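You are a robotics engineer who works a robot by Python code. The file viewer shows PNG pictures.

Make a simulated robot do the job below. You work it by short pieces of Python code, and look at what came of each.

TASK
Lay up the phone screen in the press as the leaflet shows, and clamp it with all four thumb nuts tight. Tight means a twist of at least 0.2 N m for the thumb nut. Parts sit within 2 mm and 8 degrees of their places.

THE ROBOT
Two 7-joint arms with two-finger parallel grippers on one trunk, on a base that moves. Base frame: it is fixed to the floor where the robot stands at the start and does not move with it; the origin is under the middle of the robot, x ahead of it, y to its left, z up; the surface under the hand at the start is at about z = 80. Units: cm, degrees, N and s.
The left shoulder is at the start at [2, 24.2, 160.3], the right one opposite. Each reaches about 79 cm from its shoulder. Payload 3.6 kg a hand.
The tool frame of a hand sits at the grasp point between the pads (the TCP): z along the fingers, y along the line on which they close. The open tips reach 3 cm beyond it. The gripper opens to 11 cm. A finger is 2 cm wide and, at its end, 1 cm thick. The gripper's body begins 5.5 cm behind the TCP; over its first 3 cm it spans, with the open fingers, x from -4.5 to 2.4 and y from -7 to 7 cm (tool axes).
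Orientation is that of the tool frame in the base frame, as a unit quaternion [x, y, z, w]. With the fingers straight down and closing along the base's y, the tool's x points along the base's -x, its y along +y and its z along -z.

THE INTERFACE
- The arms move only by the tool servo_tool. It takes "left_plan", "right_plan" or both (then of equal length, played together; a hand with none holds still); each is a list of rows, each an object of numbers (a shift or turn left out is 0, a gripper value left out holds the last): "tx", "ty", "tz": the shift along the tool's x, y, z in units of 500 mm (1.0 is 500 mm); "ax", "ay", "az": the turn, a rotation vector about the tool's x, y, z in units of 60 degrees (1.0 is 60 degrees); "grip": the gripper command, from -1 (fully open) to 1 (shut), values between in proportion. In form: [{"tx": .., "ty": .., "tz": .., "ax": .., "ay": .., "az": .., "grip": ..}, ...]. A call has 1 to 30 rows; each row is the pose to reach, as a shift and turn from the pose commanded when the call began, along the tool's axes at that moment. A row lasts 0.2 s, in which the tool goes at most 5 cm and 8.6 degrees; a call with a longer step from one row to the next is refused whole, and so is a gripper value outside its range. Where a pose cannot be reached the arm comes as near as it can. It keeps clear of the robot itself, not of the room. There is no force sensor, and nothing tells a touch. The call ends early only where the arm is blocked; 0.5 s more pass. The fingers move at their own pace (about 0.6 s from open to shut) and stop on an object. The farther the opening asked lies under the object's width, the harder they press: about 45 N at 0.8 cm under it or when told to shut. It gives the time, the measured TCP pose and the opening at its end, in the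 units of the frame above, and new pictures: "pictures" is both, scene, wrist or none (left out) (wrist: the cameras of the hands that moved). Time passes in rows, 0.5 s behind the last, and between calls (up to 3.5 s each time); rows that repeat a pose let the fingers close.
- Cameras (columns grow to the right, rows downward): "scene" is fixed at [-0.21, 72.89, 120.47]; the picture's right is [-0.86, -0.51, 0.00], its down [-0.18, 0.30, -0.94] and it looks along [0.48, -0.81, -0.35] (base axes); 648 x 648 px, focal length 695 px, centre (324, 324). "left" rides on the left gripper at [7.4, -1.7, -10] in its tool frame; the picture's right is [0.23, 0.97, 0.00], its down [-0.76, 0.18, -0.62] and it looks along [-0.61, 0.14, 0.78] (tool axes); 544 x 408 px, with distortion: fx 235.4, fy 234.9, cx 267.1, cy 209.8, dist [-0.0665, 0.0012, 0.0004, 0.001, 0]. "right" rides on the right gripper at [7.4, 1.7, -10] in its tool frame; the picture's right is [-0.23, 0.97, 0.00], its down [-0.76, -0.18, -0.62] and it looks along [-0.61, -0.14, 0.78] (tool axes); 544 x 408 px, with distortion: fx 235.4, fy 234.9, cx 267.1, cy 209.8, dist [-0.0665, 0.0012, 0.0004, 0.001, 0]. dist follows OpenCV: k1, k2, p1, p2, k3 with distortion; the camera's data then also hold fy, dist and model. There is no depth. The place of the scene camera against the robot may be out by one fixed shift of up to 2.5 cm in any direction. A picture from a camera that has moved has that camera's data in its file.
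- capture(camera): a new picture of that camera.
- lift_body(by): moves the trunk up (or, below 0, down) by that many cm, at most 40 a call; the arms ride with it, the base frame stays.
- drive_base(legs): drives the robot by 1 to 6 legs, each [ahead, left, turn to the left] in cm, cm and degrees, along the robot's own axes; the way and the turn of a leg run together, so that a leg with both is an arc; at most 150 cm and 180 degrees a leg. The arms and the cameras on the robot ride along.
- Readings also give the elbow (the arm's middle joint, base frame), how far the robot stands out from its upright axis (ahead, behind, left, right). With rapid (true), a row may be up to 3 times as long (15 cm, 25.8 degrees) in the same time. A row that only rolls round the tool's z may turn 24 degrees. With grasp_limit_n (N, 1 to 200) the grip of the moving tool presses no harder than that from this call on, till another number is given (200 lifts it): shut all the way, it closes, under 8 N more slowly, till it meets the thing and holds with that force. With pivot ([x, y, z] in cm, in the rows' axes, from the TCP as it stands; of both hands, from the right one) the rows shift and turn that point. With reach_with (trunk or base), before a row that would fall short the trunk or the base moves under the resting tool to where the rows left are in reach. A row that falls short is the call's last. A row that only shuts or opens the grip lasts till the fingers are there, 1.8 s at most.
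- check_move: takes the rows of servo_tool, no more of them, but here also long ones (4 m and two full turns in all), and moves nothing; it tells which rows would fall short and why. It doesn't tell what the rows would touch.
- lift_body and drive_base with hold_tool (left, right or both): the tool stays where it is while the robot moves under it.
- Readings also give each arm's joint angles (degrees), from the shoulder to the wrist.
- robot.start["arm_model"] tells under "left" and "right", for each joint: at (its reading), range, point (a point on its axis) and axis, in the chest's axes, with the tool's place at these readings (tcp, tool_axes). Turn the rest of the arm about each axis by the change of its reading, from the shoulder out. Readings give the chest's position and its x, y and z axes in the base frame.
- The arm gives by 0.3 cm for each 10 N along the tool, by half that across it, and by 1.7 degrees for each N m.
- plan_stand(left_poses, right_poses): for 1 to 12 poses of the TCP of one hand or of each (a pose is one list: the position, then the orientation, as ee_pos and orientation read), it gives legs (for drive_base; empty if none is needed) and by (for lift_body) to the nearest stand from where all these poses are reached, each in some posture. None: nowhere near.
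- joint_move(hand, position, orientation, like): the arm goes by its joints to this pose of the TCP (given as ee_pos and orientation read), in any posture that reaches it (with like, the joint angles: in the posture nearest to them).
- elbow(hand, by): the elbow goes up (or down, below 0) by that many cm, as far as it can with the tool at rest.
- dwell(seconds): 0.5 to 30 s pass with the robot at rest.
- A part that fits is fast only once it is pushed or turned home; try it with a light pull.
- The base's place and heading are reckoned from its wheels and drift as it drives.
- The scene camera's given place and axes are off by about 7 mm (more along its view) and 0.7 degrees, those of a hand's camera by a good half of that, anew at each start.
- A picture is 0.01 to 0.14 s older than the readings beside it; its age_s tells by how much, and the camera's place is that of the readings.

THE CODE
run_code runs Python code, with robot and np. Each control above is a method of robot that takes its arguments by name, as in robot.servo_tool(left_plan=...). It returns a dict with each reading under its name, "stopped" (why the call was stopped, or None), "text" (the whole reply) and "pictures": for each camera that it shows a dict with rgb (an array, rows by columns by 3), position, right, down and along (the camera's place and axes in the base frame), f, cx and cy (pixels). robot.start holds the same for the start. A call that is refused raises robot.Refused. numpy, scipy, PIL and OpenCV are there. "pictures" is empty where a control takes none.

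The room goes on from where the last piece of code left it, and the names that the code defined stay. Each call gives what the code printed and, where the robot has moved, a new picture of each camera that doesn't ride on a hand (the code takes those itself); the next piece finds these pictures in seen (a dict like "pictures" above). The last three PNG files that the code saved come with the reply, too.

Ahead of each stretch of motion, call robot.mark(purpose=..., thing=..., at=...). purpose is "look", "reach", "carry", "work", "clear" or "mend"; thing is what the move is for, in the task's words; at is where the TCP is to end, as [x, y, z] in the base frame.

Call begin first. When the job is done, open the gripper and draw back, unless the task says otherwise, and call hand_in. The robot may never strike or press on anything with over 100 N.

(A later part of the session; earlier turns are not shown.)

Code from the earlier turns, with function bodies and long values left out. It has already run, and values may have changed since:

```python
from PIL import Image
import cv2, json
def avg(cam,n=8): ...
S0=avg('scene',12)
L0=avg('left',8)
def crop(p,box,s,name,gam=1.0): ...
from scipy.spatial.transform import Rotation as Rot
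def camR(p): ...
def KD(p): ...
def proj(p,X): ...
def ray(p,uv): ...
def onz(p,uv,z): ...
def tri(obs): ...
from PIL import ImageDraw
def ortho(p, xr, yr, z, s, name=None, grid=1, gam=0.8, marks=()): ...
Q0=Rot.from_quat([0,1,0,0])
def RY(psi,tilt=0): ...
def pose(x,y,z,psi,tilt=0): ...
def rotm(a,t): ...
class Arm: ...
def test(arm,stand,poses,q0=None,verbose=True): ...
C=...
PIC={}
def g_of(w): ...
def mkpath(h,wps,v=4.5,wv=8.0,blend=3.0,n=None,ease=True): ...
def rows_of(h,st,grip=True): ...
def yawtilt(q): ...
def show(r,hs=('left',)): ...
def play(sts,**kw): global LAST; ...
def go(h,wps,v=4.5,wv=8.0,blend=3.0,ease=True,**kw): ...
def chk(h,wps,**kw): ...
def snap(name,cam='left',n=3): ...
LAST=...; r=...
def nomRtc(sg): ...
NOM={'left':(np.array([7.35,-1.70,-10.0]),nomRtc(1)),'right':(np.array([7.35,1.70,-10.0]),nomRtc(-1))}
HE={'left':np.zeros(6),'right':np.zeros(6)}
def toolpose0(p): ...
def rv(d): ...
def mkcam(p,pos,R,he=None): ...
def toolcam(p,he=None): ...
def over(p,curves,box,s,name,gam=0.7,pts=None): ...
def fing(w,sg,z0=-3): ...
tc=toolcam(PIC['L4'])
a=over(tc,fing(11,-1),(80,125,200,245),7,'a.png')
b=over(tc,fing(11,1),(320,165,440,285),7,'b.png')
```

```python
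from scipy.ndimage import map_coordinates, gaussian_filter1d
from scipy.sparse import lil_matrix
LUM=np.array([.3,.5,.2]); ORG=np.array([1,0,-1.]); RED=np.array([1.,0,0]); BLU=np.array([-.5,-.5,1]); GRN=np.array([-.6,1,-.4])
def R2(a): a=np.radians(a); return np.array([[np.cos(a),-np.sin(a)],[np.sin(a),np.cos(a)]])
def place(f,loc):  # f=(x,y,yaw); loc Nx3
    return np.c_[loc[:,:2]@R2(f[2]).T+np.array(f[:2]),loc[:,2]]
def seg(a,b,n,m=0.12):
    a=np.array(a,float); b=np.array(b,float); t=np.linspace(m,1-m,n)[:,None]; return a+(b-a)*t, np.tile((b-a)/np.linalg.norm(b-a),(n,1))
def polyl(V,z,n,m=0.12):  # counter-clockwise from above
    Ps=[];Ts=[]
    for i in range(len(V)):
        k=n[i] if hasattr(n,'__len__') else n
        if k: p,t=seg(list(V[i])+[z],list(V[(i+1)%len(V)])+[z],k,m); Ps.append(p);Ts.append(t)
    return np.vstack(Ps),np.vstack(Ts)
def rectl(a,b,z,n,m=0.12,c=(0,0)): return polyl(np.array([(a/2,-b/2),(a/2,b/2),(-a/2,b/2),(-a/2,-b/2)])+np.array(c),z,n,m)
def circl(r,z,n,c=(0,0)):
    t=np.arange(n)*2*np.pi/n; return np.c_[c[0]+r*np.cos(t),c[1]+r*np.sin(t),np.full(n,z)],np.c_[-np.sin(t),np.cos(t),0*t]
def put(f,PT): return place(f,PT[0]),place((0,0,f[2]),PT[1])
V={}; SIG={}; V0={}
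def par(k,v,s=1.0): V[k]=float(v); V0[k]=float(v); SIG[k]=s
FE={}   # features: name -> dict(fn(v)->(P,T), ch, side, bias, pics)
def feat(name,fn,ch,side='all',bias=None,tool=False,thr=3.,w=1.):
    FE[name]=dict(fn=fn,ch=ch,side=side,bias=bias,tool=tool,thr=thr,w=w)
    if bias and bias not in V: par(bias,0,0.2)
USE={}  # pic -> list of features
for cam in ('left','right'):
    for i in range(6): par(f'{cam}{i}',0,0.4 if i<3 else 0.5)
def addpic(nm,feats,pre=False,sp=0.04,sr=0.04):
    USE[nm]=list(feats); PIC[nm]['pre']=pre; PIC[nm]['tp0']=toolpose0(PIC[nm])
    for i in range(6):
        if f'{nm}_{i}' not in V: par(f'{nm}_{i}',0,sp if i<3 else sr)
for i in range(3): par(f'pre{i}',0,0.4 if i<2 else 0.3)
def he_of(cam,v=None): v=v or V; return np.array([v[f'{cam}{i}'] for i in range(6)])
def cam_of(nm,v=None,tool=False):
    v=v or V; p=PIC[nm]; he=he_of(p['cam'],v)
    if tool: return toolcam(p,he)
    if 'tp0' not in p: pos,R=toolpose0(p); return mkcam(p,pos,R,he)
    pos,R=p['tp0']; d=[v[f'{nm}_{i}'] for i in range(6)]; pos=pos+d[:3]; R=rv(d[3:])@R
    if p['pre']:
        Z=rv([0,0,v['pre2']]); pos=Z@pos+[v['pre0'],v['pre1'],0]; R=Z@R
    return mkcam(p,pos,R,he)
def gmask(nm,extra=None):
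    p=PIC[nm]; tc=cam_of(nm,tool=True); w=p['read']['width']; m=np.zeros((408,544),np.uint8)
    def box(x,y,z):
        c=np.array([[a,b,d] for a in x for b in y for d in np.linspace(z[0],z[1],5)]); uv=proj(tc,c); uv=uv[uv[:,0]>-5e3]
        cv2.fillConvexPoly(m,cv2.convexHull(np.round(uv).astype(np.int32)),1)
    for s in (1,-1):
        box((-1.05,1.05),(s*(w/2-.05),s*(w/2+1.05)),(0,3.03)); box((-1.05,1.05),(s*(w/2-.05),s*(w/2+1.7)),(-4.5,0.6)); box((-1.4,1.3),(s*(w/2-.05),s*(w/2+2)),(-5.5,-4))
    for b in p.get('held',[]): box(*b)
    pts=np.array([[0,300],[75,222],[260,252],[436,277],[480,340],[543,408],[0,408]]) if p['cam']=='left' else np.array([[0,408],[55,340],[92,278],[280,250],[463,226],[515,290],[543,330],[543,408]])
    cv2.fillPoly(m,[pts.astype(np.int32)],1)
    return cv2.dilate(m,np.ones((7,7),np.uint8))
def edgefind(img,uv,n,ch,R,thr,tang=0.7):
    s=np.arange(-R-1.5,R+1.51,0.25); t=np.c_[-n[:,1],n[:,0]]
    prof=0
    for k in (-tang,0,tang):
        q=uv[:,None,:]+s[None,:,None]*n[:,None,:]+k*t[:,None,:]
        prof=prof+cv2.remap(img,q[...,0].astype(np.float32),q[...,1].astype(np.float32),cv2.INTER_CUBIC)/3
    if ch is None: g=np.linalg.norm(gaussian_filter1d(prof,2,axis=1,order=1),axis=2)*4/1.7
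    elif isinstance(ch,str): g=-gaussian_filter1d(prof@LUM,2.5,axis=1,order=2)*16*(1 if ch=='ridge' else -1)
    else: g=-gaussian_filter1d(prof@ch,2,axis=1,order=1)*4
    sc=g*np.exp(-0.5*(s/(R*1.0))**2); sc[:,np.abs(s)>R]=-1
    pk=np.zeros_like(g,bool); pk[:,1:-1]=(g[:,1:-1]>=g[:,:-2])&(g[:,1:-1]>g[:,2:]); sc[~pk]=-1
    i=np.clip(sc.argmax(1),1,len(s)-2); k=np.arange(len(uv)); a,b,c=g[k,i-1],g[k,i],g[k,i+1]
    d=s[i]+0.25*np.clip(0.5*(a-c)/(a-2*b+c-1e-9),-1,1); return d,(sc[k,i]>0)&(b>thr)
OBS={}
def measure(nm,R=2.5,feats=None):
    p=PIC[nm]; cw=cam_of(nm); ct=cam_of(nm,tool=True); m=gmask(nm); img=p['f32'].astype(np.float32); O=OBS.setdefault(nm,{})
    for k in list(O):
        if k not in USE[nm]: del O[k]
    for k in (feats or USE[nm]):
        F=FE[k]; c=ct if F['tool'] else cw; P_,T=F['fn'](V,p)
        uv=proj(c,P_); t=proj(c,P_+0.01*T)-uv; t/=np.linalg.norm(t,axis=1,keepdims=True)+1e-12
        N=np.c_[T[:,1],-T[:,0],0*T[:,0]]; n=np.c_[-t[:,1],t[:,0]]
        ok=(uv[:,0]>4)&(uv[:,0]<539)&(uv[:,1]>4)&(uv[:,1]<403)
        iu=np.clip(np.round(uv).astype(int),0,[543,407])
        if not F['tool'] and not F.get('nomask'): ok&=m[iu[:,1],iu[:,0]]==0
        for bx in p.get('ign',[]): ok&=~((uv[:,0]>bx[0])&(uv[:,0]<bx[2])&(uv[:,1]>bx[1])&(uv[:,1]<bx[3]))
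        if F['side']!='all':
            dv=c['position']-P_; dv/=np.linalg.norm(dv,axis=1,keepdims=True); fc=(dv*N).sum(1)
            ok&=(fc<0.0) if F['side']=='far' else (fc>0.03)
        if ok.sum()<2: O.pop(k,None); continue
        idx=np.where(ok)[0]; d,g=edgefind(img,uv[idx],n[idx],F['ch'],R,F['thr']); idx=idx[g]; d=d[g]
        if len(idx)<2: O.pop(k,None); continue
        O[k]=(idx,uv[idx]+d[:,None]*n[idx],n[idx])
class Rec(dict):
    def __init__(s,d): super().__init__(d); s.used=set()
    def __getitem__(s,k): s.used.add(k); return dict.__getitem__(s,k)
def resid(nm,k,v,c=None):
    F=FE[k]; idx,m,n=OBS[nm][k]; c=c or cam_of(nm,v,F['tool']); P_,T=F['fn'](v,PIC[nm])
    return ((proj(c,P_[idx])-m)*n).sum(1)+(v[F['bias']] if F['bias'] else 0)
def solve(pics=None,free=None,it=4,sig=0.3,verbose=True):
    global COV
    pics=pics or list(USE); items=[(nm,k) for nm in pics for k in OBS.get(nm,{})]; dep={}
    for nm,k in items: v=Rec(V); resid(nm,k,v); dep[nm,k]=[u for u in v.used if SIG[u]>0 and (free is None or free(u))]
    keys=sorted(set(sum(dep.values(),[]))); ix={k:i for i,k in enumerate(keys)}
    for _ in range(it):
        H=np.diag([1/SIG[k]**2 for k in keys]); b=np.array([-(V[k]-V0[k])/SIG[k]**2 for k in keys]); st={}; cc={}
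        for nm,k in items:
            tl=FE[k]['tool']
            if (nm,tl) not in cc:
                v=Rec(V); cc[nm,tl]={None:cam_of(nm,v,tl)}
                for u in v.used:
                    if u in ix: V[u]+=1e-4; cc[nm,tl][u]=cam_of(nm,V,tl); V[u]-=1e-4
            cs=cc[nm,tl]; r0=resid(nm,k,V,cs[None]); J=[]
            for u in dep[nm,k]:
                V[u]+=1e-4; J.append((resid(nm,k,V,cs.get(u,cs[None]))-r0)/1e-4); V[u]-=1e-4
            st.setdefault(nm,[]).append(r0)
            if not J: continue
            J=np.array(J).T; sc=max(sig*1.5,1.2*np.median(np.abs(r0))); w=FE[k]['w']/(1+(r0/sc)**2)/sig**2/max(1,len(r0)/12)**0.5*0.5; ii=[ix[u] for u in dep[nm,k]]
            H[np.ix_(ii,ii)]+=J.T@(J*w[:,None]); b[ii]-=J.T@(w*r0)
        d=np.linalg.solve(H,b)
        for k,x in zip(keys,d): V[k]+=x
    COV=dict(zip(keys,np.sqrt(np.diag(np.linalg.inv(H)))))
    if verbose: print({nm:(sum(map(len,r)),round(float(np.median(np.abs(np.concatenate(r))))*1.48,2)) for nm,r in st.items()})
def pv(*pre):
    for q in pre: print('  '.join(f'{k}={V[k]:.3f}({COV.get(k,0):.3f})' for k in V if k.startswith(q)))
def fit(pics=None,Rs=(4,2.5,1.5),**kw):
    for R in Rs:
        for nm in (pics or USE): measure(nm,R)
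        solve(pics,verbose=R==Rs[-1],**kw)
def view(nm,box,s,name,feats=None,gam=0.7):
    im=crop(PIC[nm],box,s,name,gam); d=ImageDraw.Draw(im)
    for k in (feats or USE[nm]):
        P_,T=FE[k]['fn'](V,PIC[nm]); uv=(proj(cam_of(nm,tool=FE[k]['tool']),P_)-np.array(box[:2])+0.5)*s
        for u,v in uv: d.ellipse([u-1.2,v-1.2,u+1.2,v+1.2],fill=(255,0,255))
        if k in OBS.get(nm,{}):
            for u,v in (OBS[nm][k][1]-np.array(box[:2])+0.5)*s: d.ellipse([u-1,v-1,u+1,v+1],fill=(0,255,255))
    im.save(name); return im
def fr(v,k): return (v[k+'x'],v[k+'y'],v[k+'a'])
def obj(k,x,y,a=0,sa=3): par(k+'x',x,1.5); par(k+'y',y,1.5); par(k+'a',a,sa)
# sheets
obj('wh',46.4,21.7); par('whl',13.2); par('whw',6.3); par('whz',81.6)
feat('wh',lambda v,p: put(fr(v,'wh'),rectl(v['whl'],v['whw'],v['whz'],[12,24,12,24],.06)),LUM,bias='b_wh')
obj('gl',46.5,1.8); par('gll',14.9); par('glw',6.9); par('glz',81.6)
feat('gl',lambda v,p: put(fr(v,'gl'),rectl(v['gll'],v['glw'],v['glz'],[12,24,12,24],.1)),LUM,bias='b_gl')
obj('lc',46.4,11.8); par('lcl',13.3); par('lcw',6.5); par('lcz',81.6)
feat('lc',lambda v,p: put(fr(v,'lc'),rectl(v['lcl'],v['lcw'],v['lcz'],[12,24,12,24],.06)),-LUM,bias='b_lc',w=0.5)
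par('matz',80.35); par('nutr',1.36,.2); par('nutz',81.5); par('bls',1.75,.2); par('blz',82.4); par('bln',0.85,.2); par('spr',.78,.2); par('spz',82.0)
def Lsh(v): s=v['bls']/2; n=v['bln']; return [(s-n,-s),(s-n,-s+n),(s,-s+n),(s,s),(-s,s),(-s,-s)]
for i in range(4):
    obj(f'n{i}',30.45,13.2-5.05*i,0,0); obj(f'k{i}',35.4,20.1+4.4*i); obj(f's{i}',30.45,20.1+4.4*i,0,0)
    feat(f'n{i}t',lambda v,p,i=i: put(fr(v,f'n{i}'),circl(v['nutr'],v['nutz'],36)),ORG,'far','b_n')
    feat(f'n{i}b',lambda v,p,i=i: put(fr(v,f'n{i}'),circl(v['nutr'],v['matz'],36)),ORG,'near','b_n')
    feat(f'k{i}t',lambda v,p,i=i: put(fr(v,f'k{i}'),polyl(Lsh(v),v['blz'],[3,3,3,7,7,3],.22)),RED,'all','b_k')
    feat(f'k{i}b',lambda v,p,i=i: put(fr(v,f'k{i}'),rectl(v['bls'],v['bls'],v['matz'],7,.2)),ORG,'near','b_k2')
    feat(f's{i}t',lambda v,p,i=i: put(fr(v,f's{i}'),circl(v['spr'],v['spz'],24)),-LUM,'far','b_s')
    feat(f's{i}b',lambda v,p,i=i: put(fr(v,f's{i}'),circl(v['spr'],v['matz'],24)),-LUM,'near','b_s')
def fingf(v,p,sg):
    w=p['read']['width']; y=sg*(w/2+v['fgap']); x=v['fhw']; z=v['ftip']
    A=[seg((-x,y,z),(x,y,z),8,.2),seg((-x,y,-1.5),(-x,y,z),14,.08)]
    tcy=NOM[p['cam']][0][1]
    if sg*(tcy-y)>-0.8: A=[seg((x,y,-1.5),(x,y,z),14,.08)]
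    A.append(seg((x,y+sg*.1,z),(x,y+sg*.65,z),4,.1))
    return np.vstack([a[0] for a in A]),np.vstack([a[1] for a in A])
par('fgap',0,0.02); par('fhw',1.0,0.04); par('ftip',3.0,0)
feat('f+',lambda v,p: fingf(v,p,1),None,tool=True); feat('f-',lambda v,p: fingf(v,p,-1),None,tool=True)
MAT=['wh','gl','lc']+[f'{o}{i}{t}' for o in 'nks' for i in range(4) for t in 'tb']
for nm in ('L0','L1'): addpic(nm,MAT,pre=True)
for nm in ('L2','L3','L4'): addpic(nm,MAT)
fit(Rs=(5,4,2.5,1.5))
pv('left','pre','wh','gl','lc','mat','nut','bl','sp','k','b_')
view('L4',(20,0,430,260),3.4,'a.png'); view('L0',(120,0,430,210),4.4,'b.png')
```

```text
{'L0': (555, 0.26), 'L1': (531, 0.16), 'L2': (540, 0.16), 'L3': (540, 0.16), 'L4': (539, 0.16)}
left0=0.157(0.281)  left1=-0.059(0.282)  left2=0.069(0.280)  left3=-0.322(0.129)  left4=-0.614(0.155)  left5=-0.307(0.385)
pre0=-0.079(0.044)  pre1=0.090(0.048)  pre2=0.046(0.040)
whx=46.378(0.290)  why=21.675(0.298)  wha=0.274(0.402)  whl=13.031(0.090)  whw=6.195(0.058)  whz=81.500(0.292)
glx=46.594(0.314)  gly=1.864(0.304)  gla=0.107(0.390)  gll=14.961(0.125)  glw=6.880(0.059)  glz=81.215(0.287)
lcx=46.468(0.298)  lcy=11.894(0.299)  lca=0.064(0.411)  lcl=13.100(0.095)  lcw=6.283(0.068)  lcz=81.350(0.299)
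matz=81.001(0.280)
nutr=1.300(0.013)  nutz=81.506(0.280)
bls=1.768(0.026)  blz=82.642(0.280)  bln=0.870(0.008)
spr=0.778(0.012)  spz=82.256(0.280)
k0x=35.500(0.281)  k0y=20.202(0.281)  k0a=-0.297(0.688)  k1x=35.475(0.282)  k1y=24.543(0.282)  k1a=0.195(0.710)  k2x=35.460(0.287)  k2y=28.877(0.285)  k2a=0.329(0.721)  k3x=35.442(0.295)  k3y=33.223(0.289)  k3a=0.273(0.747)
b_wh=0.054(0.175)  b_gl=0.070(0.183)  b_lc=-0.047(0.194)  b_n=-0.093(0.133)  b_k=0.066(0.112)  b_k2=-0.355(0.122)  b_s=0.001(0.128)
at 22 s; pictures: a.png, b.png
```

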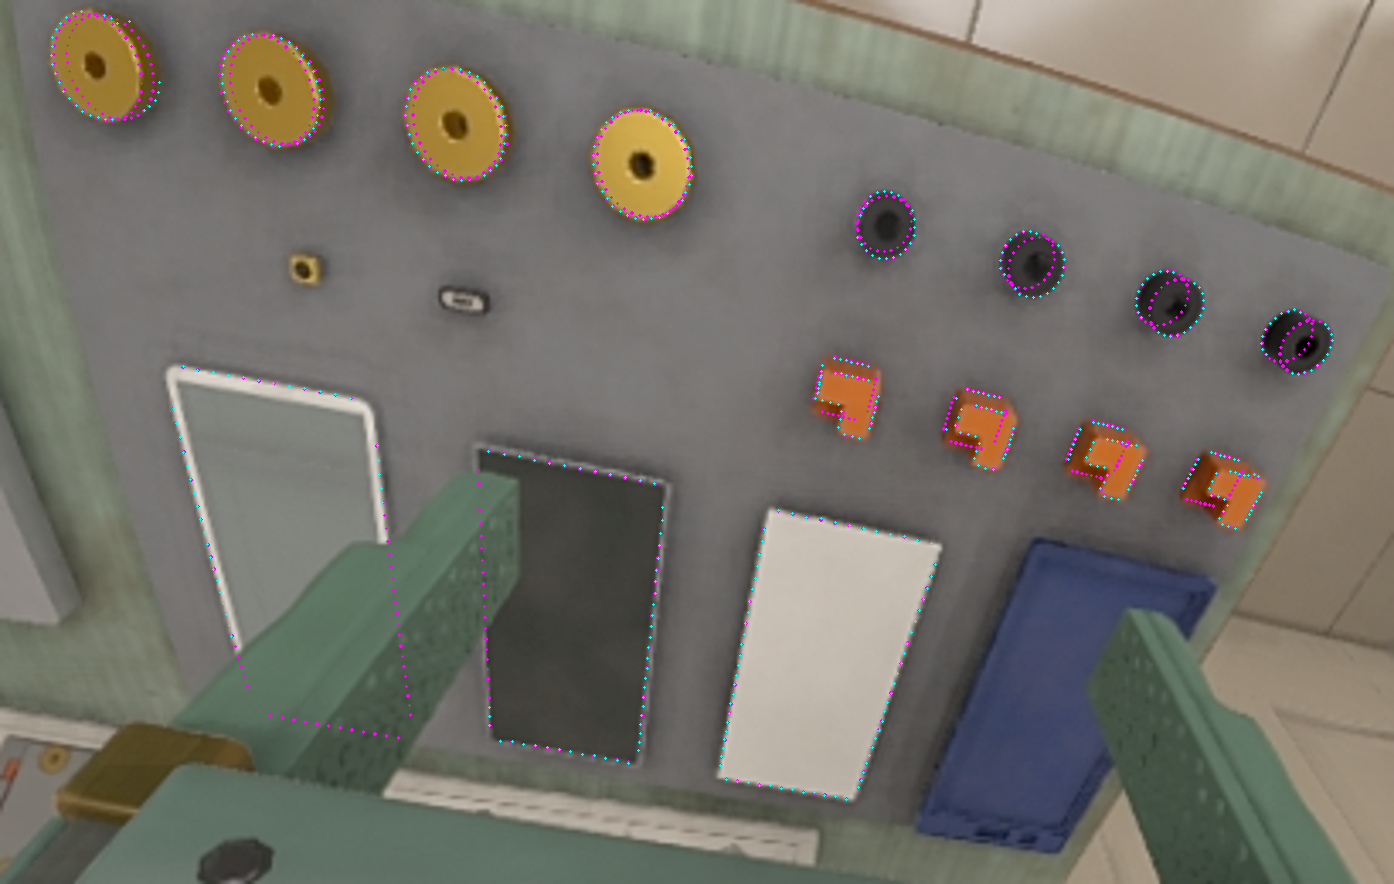

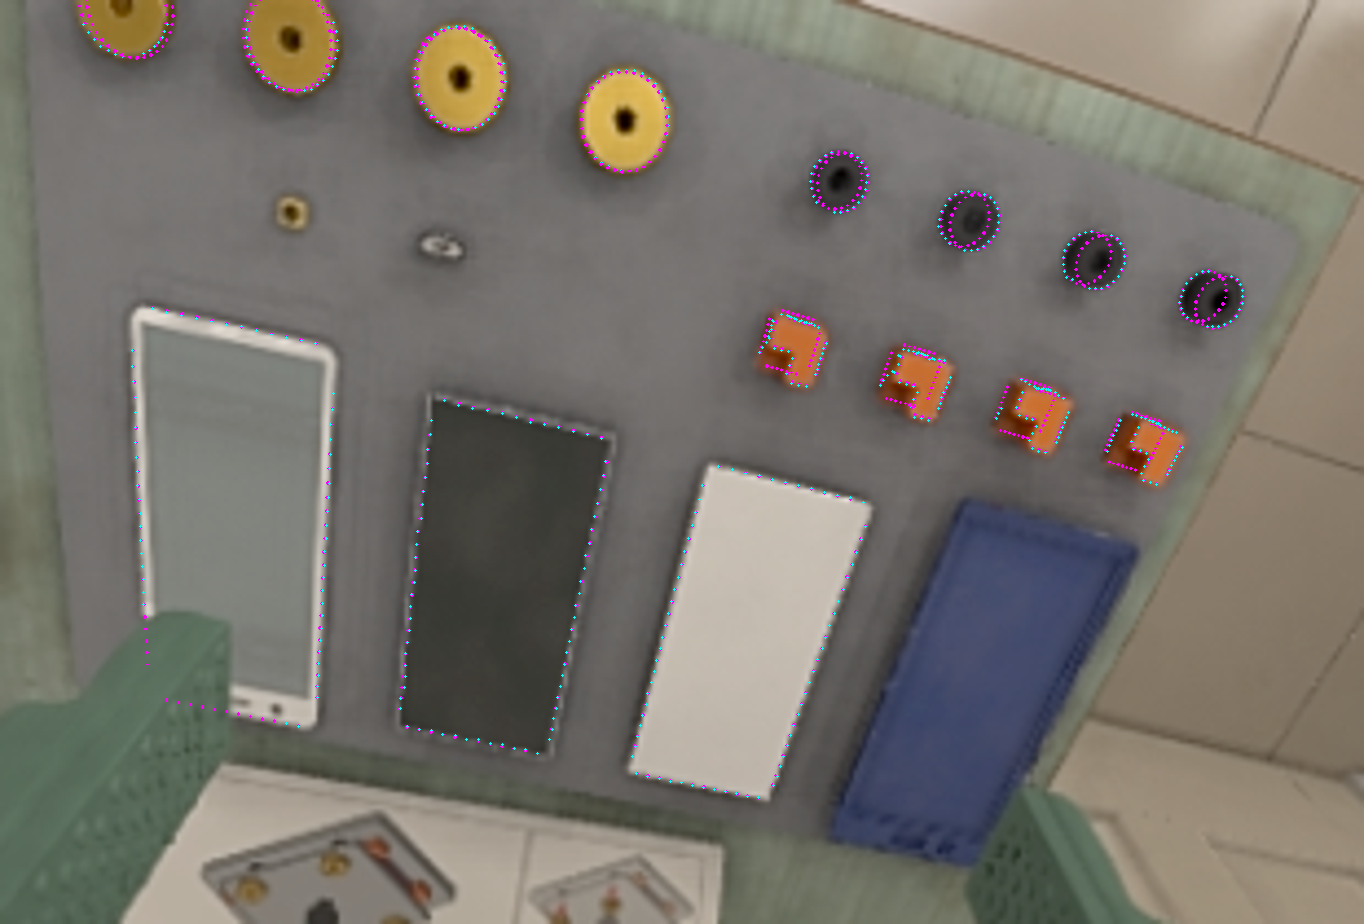

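```python
par('nuthr',0.28,.1); par('sphr',0.33,.1)
for i in range(4):
    feat(f'n{i}h',lambda v,p,i=i: put(fr(v,f'n{i}'),circl(v['nuthr'],v['nutz'],16)),-RED,'near','b_nh')
    FE[f'n{i}t']['ch']=RED; FE[f'n{i}t']['side']='all'
par('spz0',80.4)
for i in range(4): feat(f's{i}b',lambda v,p,i=i: put(fr(v,f's{i}'),circl(v['spr'],v['spz0'],24)),-LUM,'near','b_s')
MAT=['wh','gl','lc']+[f'{o}{i}t' for o in 'nks' for i in range(4)]+[f's{i}b' for i in range(4)]
for nm in USE: USE[nm]=list(MAT)
USE['L4']+=['f+','f-']; USE['L0']+=['f+','f-']
for nm in ('L0','L4'): measure(nm,8,['f+','f-'])
solve(); fit(Rs=(4,2.5,1.5))
pv('left','pre','wh','gl','lc','nut','bl','sp','k0','f')
a=view('L4',(80,125,200,245),7,'a.png'); b=view('L4',(320,165,440,285),7,'b.png')
Image.fromarray(np.hstack([np.array(a),np.array(b)])).save('a.png')
robot.mark(purpose='reach',thing='corner block',at=[V['k0x'],V['k0y'],88])
go('left',[dict(p=[V['k0x'],V['k0y'],88],w=3.2)])
snap('L5'); addpic('L5',MAT+['f+','f-']); fit()
pv('left','pre','wh','gl','lc','nut','bl','sp','k0','f','L5')
view('L5',(0,0,544,300),2.6,'b.png')
```

```text
{'L0': (525, 0.18), 'L1': (531, 0.15), 'L2': (540, 0.16), 'L3': (540, 0.14), 'L4': (485, 0.14)}
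{'L0': (562, 0.17), 'L1': (495, 0.13), 'L2': (495, 0.15), 'L3': (495, 0.14), 'L4': (547, 0.15)}
left0=-0.154(0.039)  left1=0.244(0.038)  left2=0.244(0.051)  left3=-0.301(0.104)  left4=-0.184(0.144)  left5=-0.078(0.103)
pre0=-0.057(0.044)  pre1=0.134(0.048)  pre2=-0.019(0.041)
whx=46.569(0.097)  why=21.908(0.049)  wha=-0.023(0.145)  whl=13.022(0.089)  whw=6.226(0.059)  whz=81.091(0.139)
glx=46.635(0.097)  gly=2.087(0.076)  gla=0.067(0.181)  gll=14.916(0.101)  glw=6.882(0.059)  glz=80.922(0.126)
lcx=46.585(0.103)  lcy=12.106(0.054)  lca=-0.127(0.191)  lcl=13.057(0.093)  lcw=6.284(0.065)  lcz=80.985(0.148)
nutr=1.303(0.013)  nutz=81.454(0.114)  nuthr=0.280(0.000)
bls=1.769(0.033)  blz=82.176(0.126)  bln=0.886(0.009)
spr=0.795(0.013)  spz=81.732(0.141)  sphr=0.330(0.000)  spz0=80.455(0.150)
k0x=35.713(0.059)  k0y=20.482(0.033)  k0a=-0.422(0.707)
fgap=0.007(0.020)  fhw=0.969(0.008)  ftip=3.000(0.000)
left t 22.8 cmd [35.71 20.48 88.  ] 0.0 err [-0.12 -0.14 -0.11] yaw -0.23 lean [-0.34  0.  ] w 3.17 q [46.1, 74.8, -55.4, 127.3, 102.0, -101.8, 81.0] elb [14.83, 40.29, 110.81] chest [5.37, -13.33, 118.45] 
{'L0': (561, 0.18), 'L1': (493, 0.14), 'L2': (494, 0.15), 'L3': (494, 0.14), 'L4': (546, 0.15), 'L5': (407, 0.18)}
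left0=-0.116(0.026)  left1=0.210(0.023)  left2=0.205(0.028)  left3=-0.348(0.072)  left4=-0.244(0.114)  left5=-0.160(0.071)
pre0=-0.054(0.042)  pre1=0.098(0.046)  pre2=-0.005(0.039)
whx=46.520(0.073)  why=21.890(0.034)  wha=0.081(0.124)  whl=13.004(0.074)  whw=6.214(0.052)  whz=81.217(0.094)
glx=46.603(0.073)  gly=2.122(0.055)  gla=0.095(0.153)  gll=14.870(0.098)  glw=6.839(0.050)  glz=81.061(0.085)
lcx=46.520(0.075)  lcy=12.110(0.039)  lca=0.054(0.157)  lcl=13.046(0.078)  lcw=6.300(0.056)  lcz=81.155(0.094)
nutr=1.306(0.009)  nutz=81.565(0.078)  nuthr=0.280(0.000)
bls=1.772(0.024)  blz=82.253(0.079)  bln=0.889(0.007)
spr=0.792(0.008)  spz=81.800(0.086)  sphr=0.330(0.000)  spz0=80.522(0.091)
k0x=35.703(0.040)  k0y=20.452(0.025)  k0a=-0.000(0.624)
fgap=0.030(0.008)  fhw=0.972(0.007)  ftip=3.000(0.000)
L5_0=-0.010(0.025)  L5_1=0.074(0.023)  L5_2=-0.027(0.029)  L5_3=0.020(0.033)  L5_4=0.004(0.037)  L5_5=-0.050(0.025)
at 23 s; pictures: scene, a.png, b.png
```

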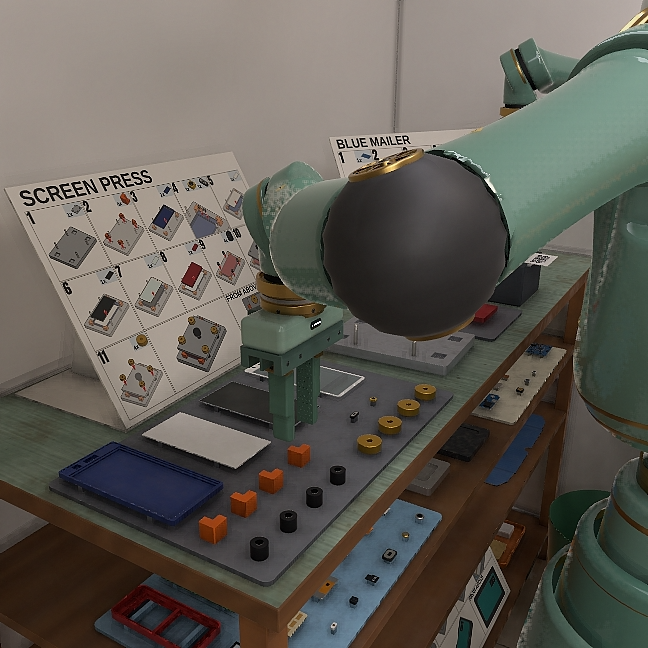

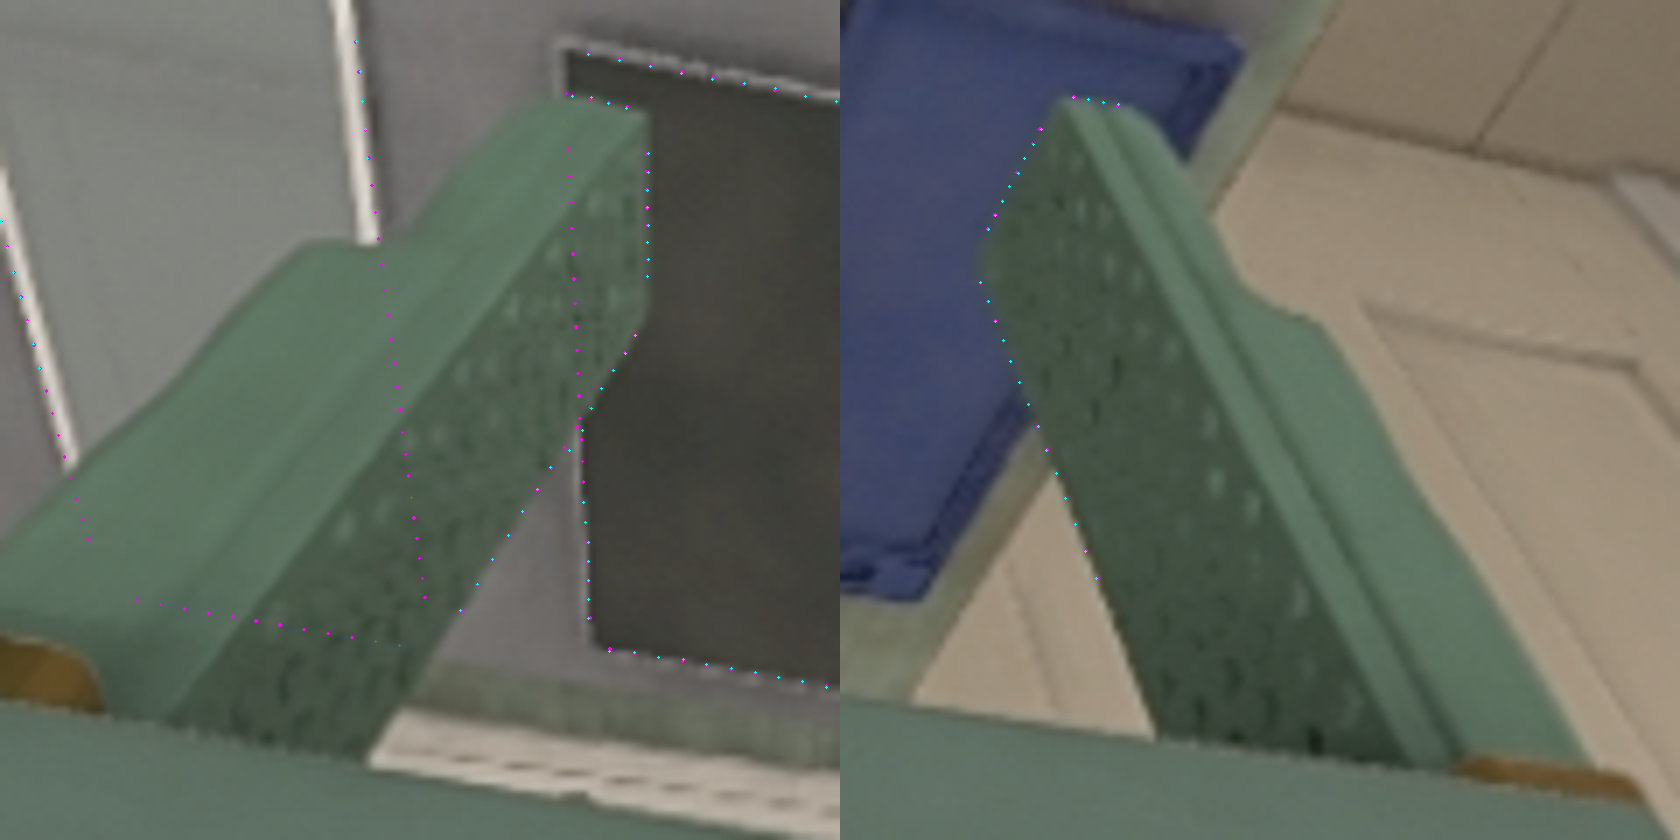

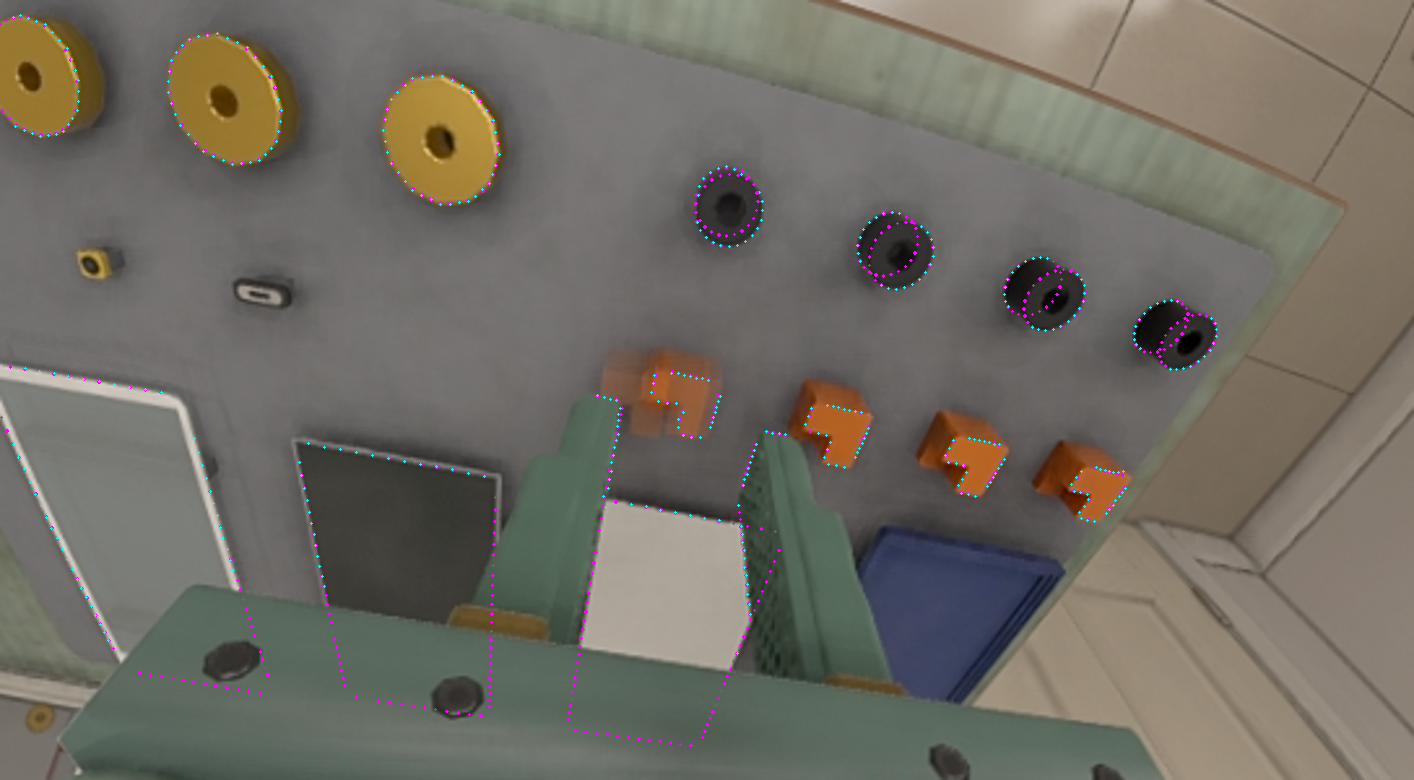

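```python
PIC['L5']['ign']=[(225,128,282,175)]
snap('L6'); snap('S6','scene',3)
crop(PIC['L6'],(150,60,450,240),4.5,'a.png',0.7)
A=np.hstack([S0['rgb'][420:570,190:370],PIC['S6']['rgb'][420:570,190:370]]); crop(A,(0,0,360,150),4,'b.png',0.7)
print(LAST['text'])
```

```text
time: 22.8
left_ee_pos: [35.59, 20.34, 87.89]
left_orientation: [0.002, 1.0, 0.0, -0.003]
left_width: 3.17
left_joint angles: [46.1, 74.8, -55.4, 127.3, 102.0, -101.8, 81.0]
left_elbow: [14.83, 40.29, 110.81]
right_ee_pos: [33.91, -43.21, 100.15]
right_orientation: [0.001, 1.0, 0.001, -0.001]
right_width: 11.03
right_joint angles: [79.0, 75.3, -66.3, 137.5, 130.7, -119.4, 101.8]
right_elbow: [17.43, -66.91, 115.84]
left joints allow a turn about the tool's z of: [250.0, -90.0]
trunk travel left (down, up): [-29.7, 46.6]
robot x, y, heading: [0.19, -13.4, -0.0]
stands out: [41.1, 27.0, 60.8, 60.4]
chest position: [5.37, -13.33, 118.45]
chest axes: [[0.9887, -0.0016, -0.1498], [0.0017, 1.0, 0.0], [0.1498, -0.0003, 0.9887]]
at 23 s; pictures: a.png, b.png
```

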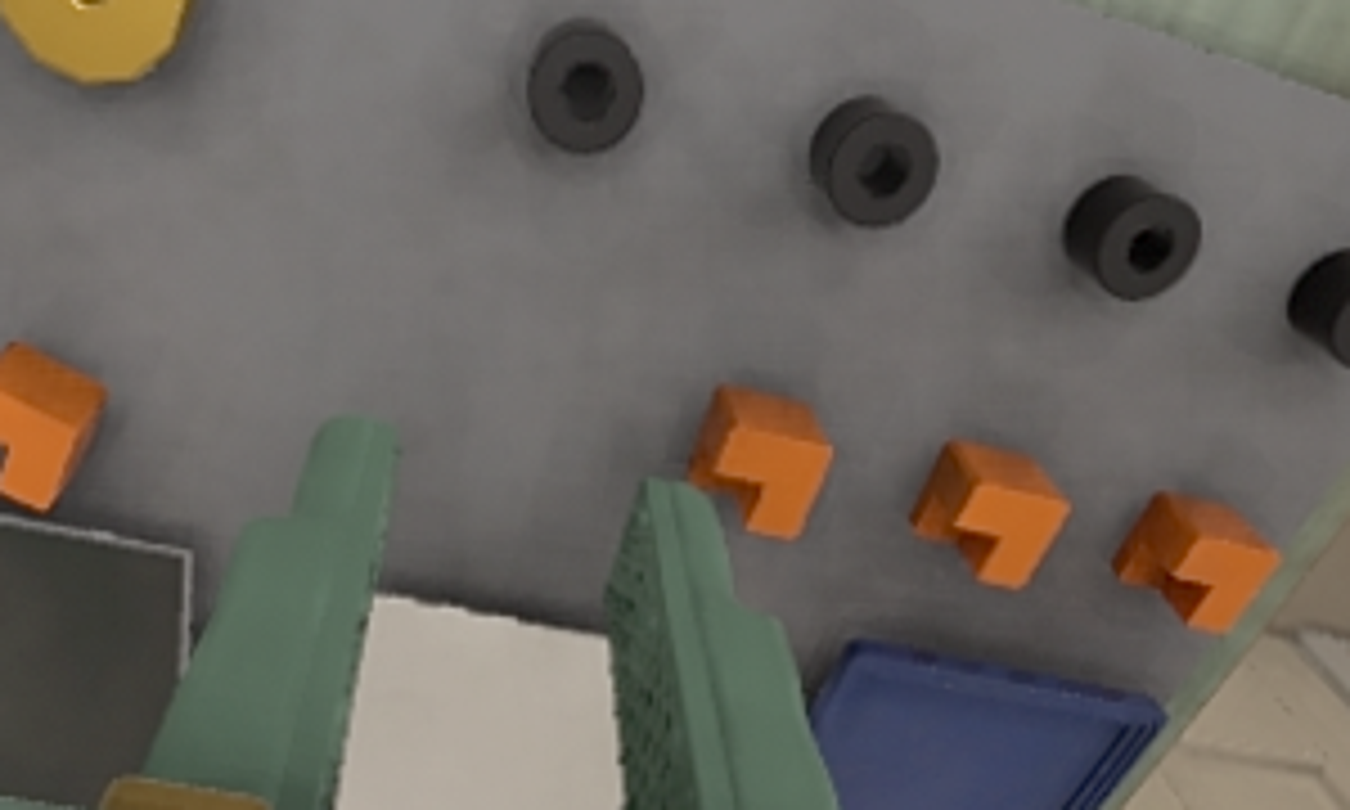

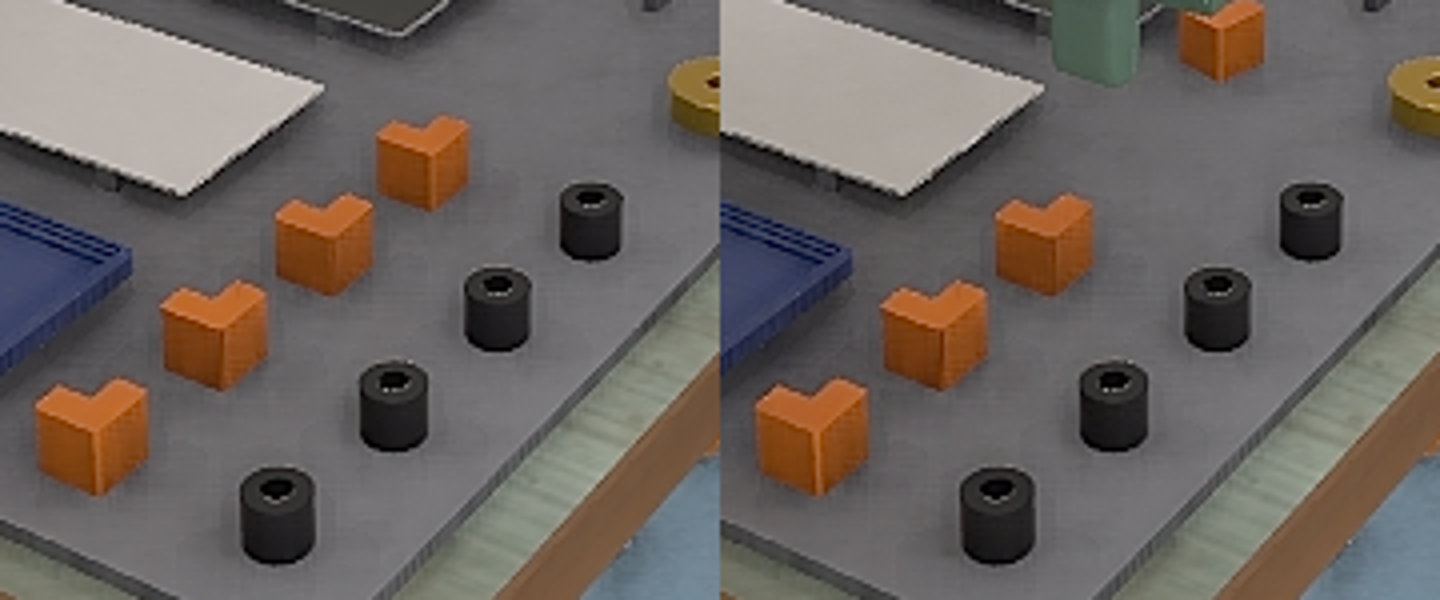

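```python
r=robot.capture(camera='left'); print(r.keys(), {k:v for k,v in r['pictures']['left'].items() if k!='rgb'})
for k in ('L5','L6'): print(k,PIC[k]['position'],PIC[k]['along'],PIC[k]['right'])
print(np.abs(r['pictures']['left']['rgb']-PIC['L6']['f32'])[120:190,120:190].mean(), np.abs(r['pictures']['left']['rgb']-PIC['L6']['f32'])[120:190,320:390].mean())
MAT2=[f for f in MAT if f!='k0t']
addpic('L6',MAT2+['f+','f-']); USE['L5']=MAT2+['f+','f-']; fit()
ortho(cam_of('L6'),(33,42),(6,18),V['blz'],90,'a.png',grid=1)
pv('L5','L6')
```

```text
dict_keys(['stopped', 'text', 'taken', 'pictures']) {'position': array([28.39, 18.77, 98.13]), 'right': array([-0.2266,  0.974 ,  0.0016]), 'down': array([0.7652, 0.177 , 0.619 ]), 'along': array([ 0.6025,  0.1415, -0.7855]), 'f': 235.4, 'cx': 267.1, 'cy': 209.8, 'fy': 234.9, 'dist': array([-0.0665,  0.0012,  0.0004,  0.001 ,  0.    ]), 'model': 'radial', 'age_s': 0.039}
L5 [28.4  18.77 98.12] [ 0.6021  0.1411 -0.7858] [-0.2263  0.9741  0.0014]
L6 [28.39 18.77 98.13] [ 0.6025  0.1415 -0.7855] [-0.2266  0.974   0.0016]
1.4506803 1.4876417
{'L0': (562, 0.18), 'L1': (492, 0.14), 'L2': (494, 0.15), 'L3': (494, 0.14), 'L4': (546, 0.16), 'L5': (369, 0.15), 'L6': (381, 0.16)}
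L5_0=-0.010(0.021)  L5_1=0.058(0.020)  L5_2=-0.019(0.024)  L5_3=0.002(0.030)  L5_4=0.008(0.035)  L5_5=-0.040(0.023)
L6_0=-0.000(0.021)  L6_1=0.078(0.020)  L6_2=-0.014(0.024)  L6_3=0.010(0.030)  L6_4=-0.007(0.035)  L6_5=-0.036(0.023)
at 23 s; pictures: a.png
```

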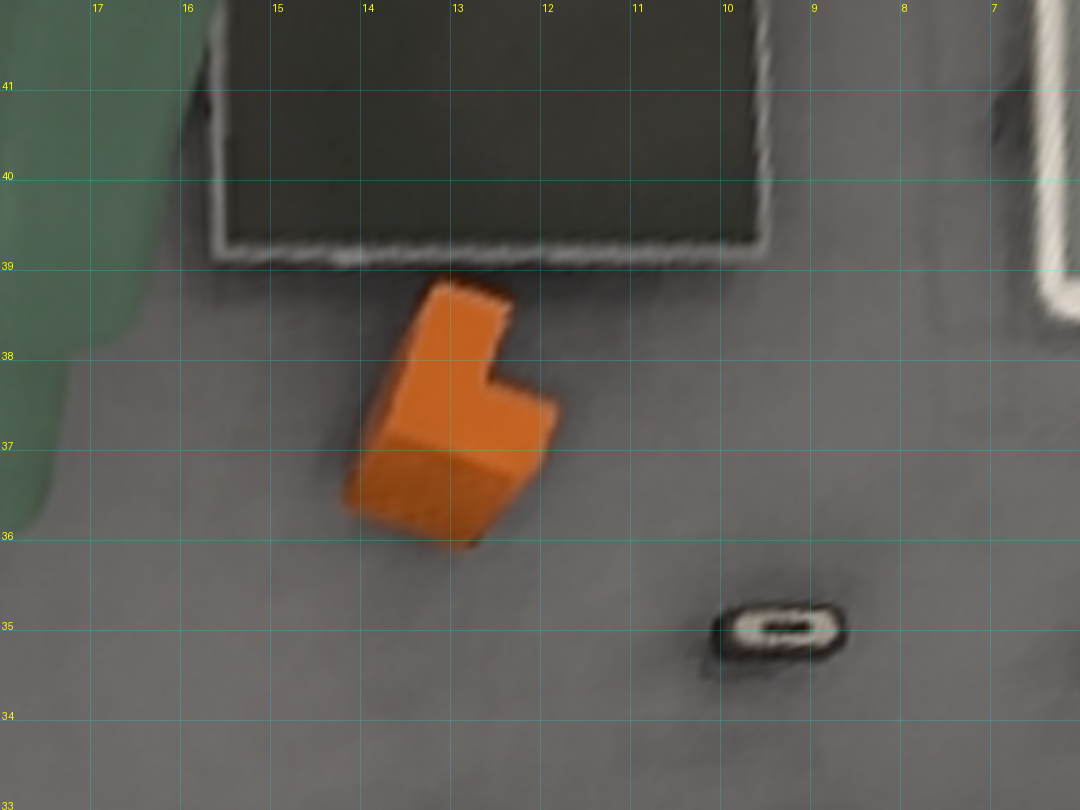

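```python
obj('k4',37.75,12.65,-17,5)
feat('k4t',lambda v,p: put(fr(v,'k4'),polyl(Lsh(v),v['blz'],[3,3,3,7,7,3],.22)),RED,'all','b_k')
USE['L6'].append('k4t'); fit(['L6'],free=lambda u:u.startswith('k4')); pv('k4')
x,y,a=fr(V,'k4'); zg=V['blz']+1.9
robot.mark(purpose='reach',thing='corner block',at=[x,y,zg])
go('left',[dict(p=[x,y,87.3],psi=a,blend=1.5),dict(p=[x,y,zg],v=2.0)],v=3.5)
snap('L7'); addpic('L7',MAT2+['k4t','f+','f-']); fit()
pv('left','k4','bl','L7')
view('L7',(0,0,544,300),2.6,'b.png')
```

```text
{'L6': (407, 0.16)}
k4x=37.782(0.013)  k4y=12.624(0.011)  k4a=-18.888(1.118)
left t 24.8 cmd [37.78 12.62 84.12] -18.9 err [-0.   -0.01 -0.12] yaw -19.0 lean [-0.13 -0.09] w 3.17 q [47.6, 57.5, -60.6, 122.7, 96.0, -109.8, 74.8] elb [20.53, 35.75, 104.13] chest [5.37, -13.34, 118.45] 
{'L0': (562, 0.19), 'L1': (493, 0.14), 'L2': (494, 0.15), 'L3': (494, 0.15), 'L4': (546, 0.16), 'L5': (368, 0.13), 'L6': (407, 0.17), 'L7': (305, 0.29)}
left0=-0.138(0.019)  left1=0.192(0.016)  left2=0.244(0.023)  left3=-0.340(0.052)  left4=-0.228(0.082)  left5=-0.258(0.059)
k4x=37.840(0.033)  k4y=12.540(0.023)  k4a=-19.231(0.778)
bls=1.785(0.016)  blz=82.092(0.051)  bln=0.895(0.006)
L7_0=0.000(0.021)  L7_1=0.033(0.020)  L7_2=0.008(0.025)  L7_3=0.020(0.033)  L7_4=0.016(0.037)  L7_5=-0.015(0.023)
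at 25 s; pictures: scene, b.png
```

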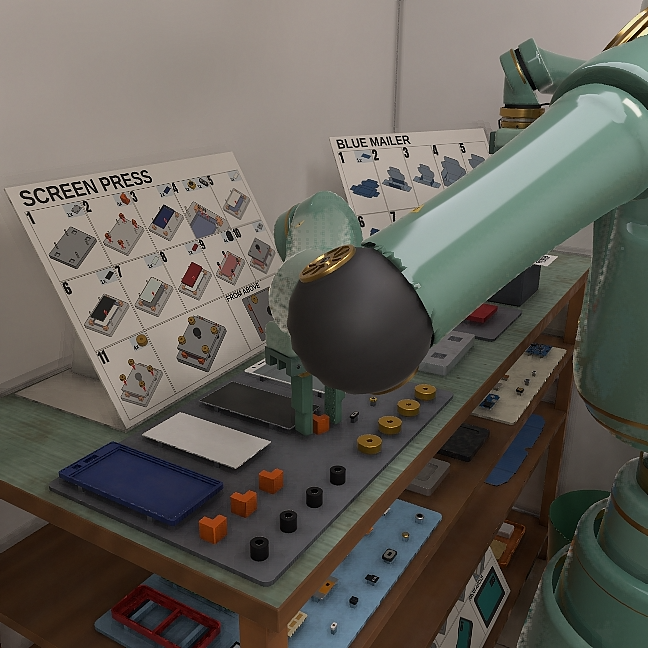

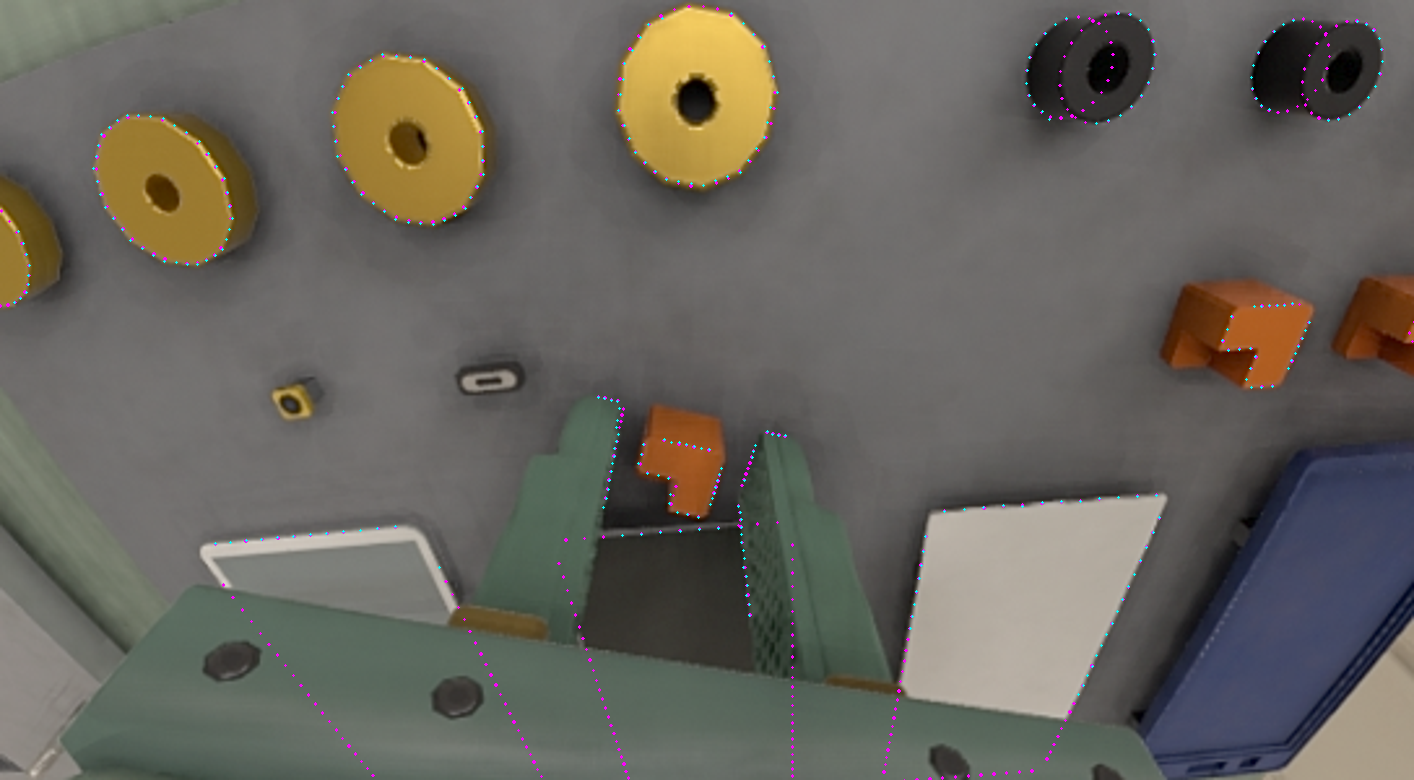

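```python
cR0=cam_of('R0'); cL0=cam_of('L0'); cR4=cam_of('R4')
print(tri([(cR0,(348.2,63.2)),(cL0,(71,39)),(S0,(414.2,336))]))
print(tri([(cR0,(354,137)),(cL0,(86,106)),(S0,(355.8,324.5))]))
print(tri([(cR0,(324.5,36)),(cL0,(67.5,11.5))]), tri([(cR0,(339.5,152.5)),(cL0,(90.5,119.5))]))
obj('p',41.6,-15.5,3); par('pz',81.8); par('pl',19.6); par('pw',13.4); par('sx',7.6,.3); par('sy',3.65,.3); par('ss',1.85,.2); par('tx',4.5,.3); par('ty',5.3,.3); par('tz',85.3)
feat('pt',lambda v,p: put(fr(v,'p'),rectl(v['pl'],v['pw'],v['pz'],[24,36,24,36],.06)),None,bias='b_p',thr=4)
SOCK={'nl':(-1,1),'nr':(-1,-1),'fl':(1,1),'fr':(1,-1)}
for k,(a,b) in SOCK.items():
    feat('so'+k,lambda v,p,a=a,b=b: put(fr(v,'p'),rectl(v['ss'],v['ss'],v['pz'],8,.15,(a*v['sx'],b*v['sy']))),-LUM,bias='b_so',thr=4)
PR=['pt']+['so'+k for k in SOCK]
addpic('R0',PR+['gl','lc','f+','f-'],pre=True); addpic('R4',PR+['f+','f-']); USE['L0']+=PR
for nm in ('R0','R4'): measure(nm,8,['f+','f-'])
solve(['R0','R4'],free=lambda u:u.startswith('right'))
a=view('R0',(220,0,380,190),5,'a.png'); b=view('R4',(400,15,544,205),5,'a.png'); c=view('L0',(0,0,130,190),5,'a.png')
Image.fromarray(np.hstack([np.array(a),np.array(b),np.array(c)])).save('a.png'); pv('right')
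```

```text
(array([ 36.07232684, -10.81562874,  84.66178148]), [array([-0.1, -3.4]), array([-5.5, -5.4]), array([-7.4,  1.1])])
(array([ 44.87314236, -10.27802744,  84.85898833]), [array([ 1.2, -2.7]), array([-5.9, -3.2]), array([-6. ,  1.2])])
(array([ 33.61528971, -12.50181946,  81.27023718]), [array([0.2, 1.3]), array([-0.1, -1.1])]) (array([ 48.92199071, -11.6141978 ,  81.18776126]), [array([-0. , -0.1]), array([-0. ,  0.1])])
{'R0': (52, 0.18), 'R4': (52, 0.29)}
right0=-0.078(0.049)  right1=-0.099(0.056)  right2=0.249(0.041)  right3=0.373(0.162)  right4=-0.002(0.253)  right5=-0.103(0.141)
at 25 s; pictures: none, as the robot has not moved
```

```python
for k,x in dict(px=41.45,py=-15.55,pz=81.25,pl=20,pw=13.6,sx=7.7,sy=3.7).items(): V[k]=V0[k]=x
fit(['R0','R4','L0'],Rs=(6,4),free=lambda u:u.startswith(('right','p','s','R','b_p','b_so')) and not u.startswith(('pre','sp','s0','s1','s2','s3')))
fit(); pv('right','left','p','sx','sy','ss')
a=view('R0',(220,0,380,190),4,'a.png'); b=view('R4',(400,15,544,205),4,'a.png'); c=view('L0',(0,0,130,190),4,'a.png')
Image.fromarray(np.hstack([np.array(a),np.array(b),np.array(c)])).save('b.png')
```

```text
{'R0': (426, 0.2), 'R4': (245, 0.18), 'L0': (764, 0.23)}
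{'L0': (765, 0.17), 'L1': (493, 0.14), 'L2': (494, 0.15), 'L3': (494, 0.15), 'L4': (546, 0.17), 'L5': (369, 0.13), 'L6': (408, 0.16), 'L7': (304, 0.3), 'R0': (426, 0.16), 'R4': (240, 0.16)}
right0=-0.075(0.020)  right1=-0.087(0.018)  right2=0.268(0.022)  right3=0.350(0.056)  right4=-0.095(0.086)  right5=0.002(0.049)
left0=-0.140(0.017)  left1=0.245(0.013)  left2=0.234(0.022)  left3=-0.189(0.044)  left4=-0.194(0.064)  left5=-0.101(0.045)
pre0=-0.022(0.031)  pre1=0.130(0.037)  pre2=0.008(0.033)  px=41.472(0.037)  py=-15.864(0.029)  pa=3.199(0.063)  pz=81.279(0.041)  pl=19.653(0.051)  pw=13.619(0.049)
sx=7.641(0.010)
sy=3.633(0.007)
ss=1.923(0.033)
at 25 s; pictures: a.png, b.png
```

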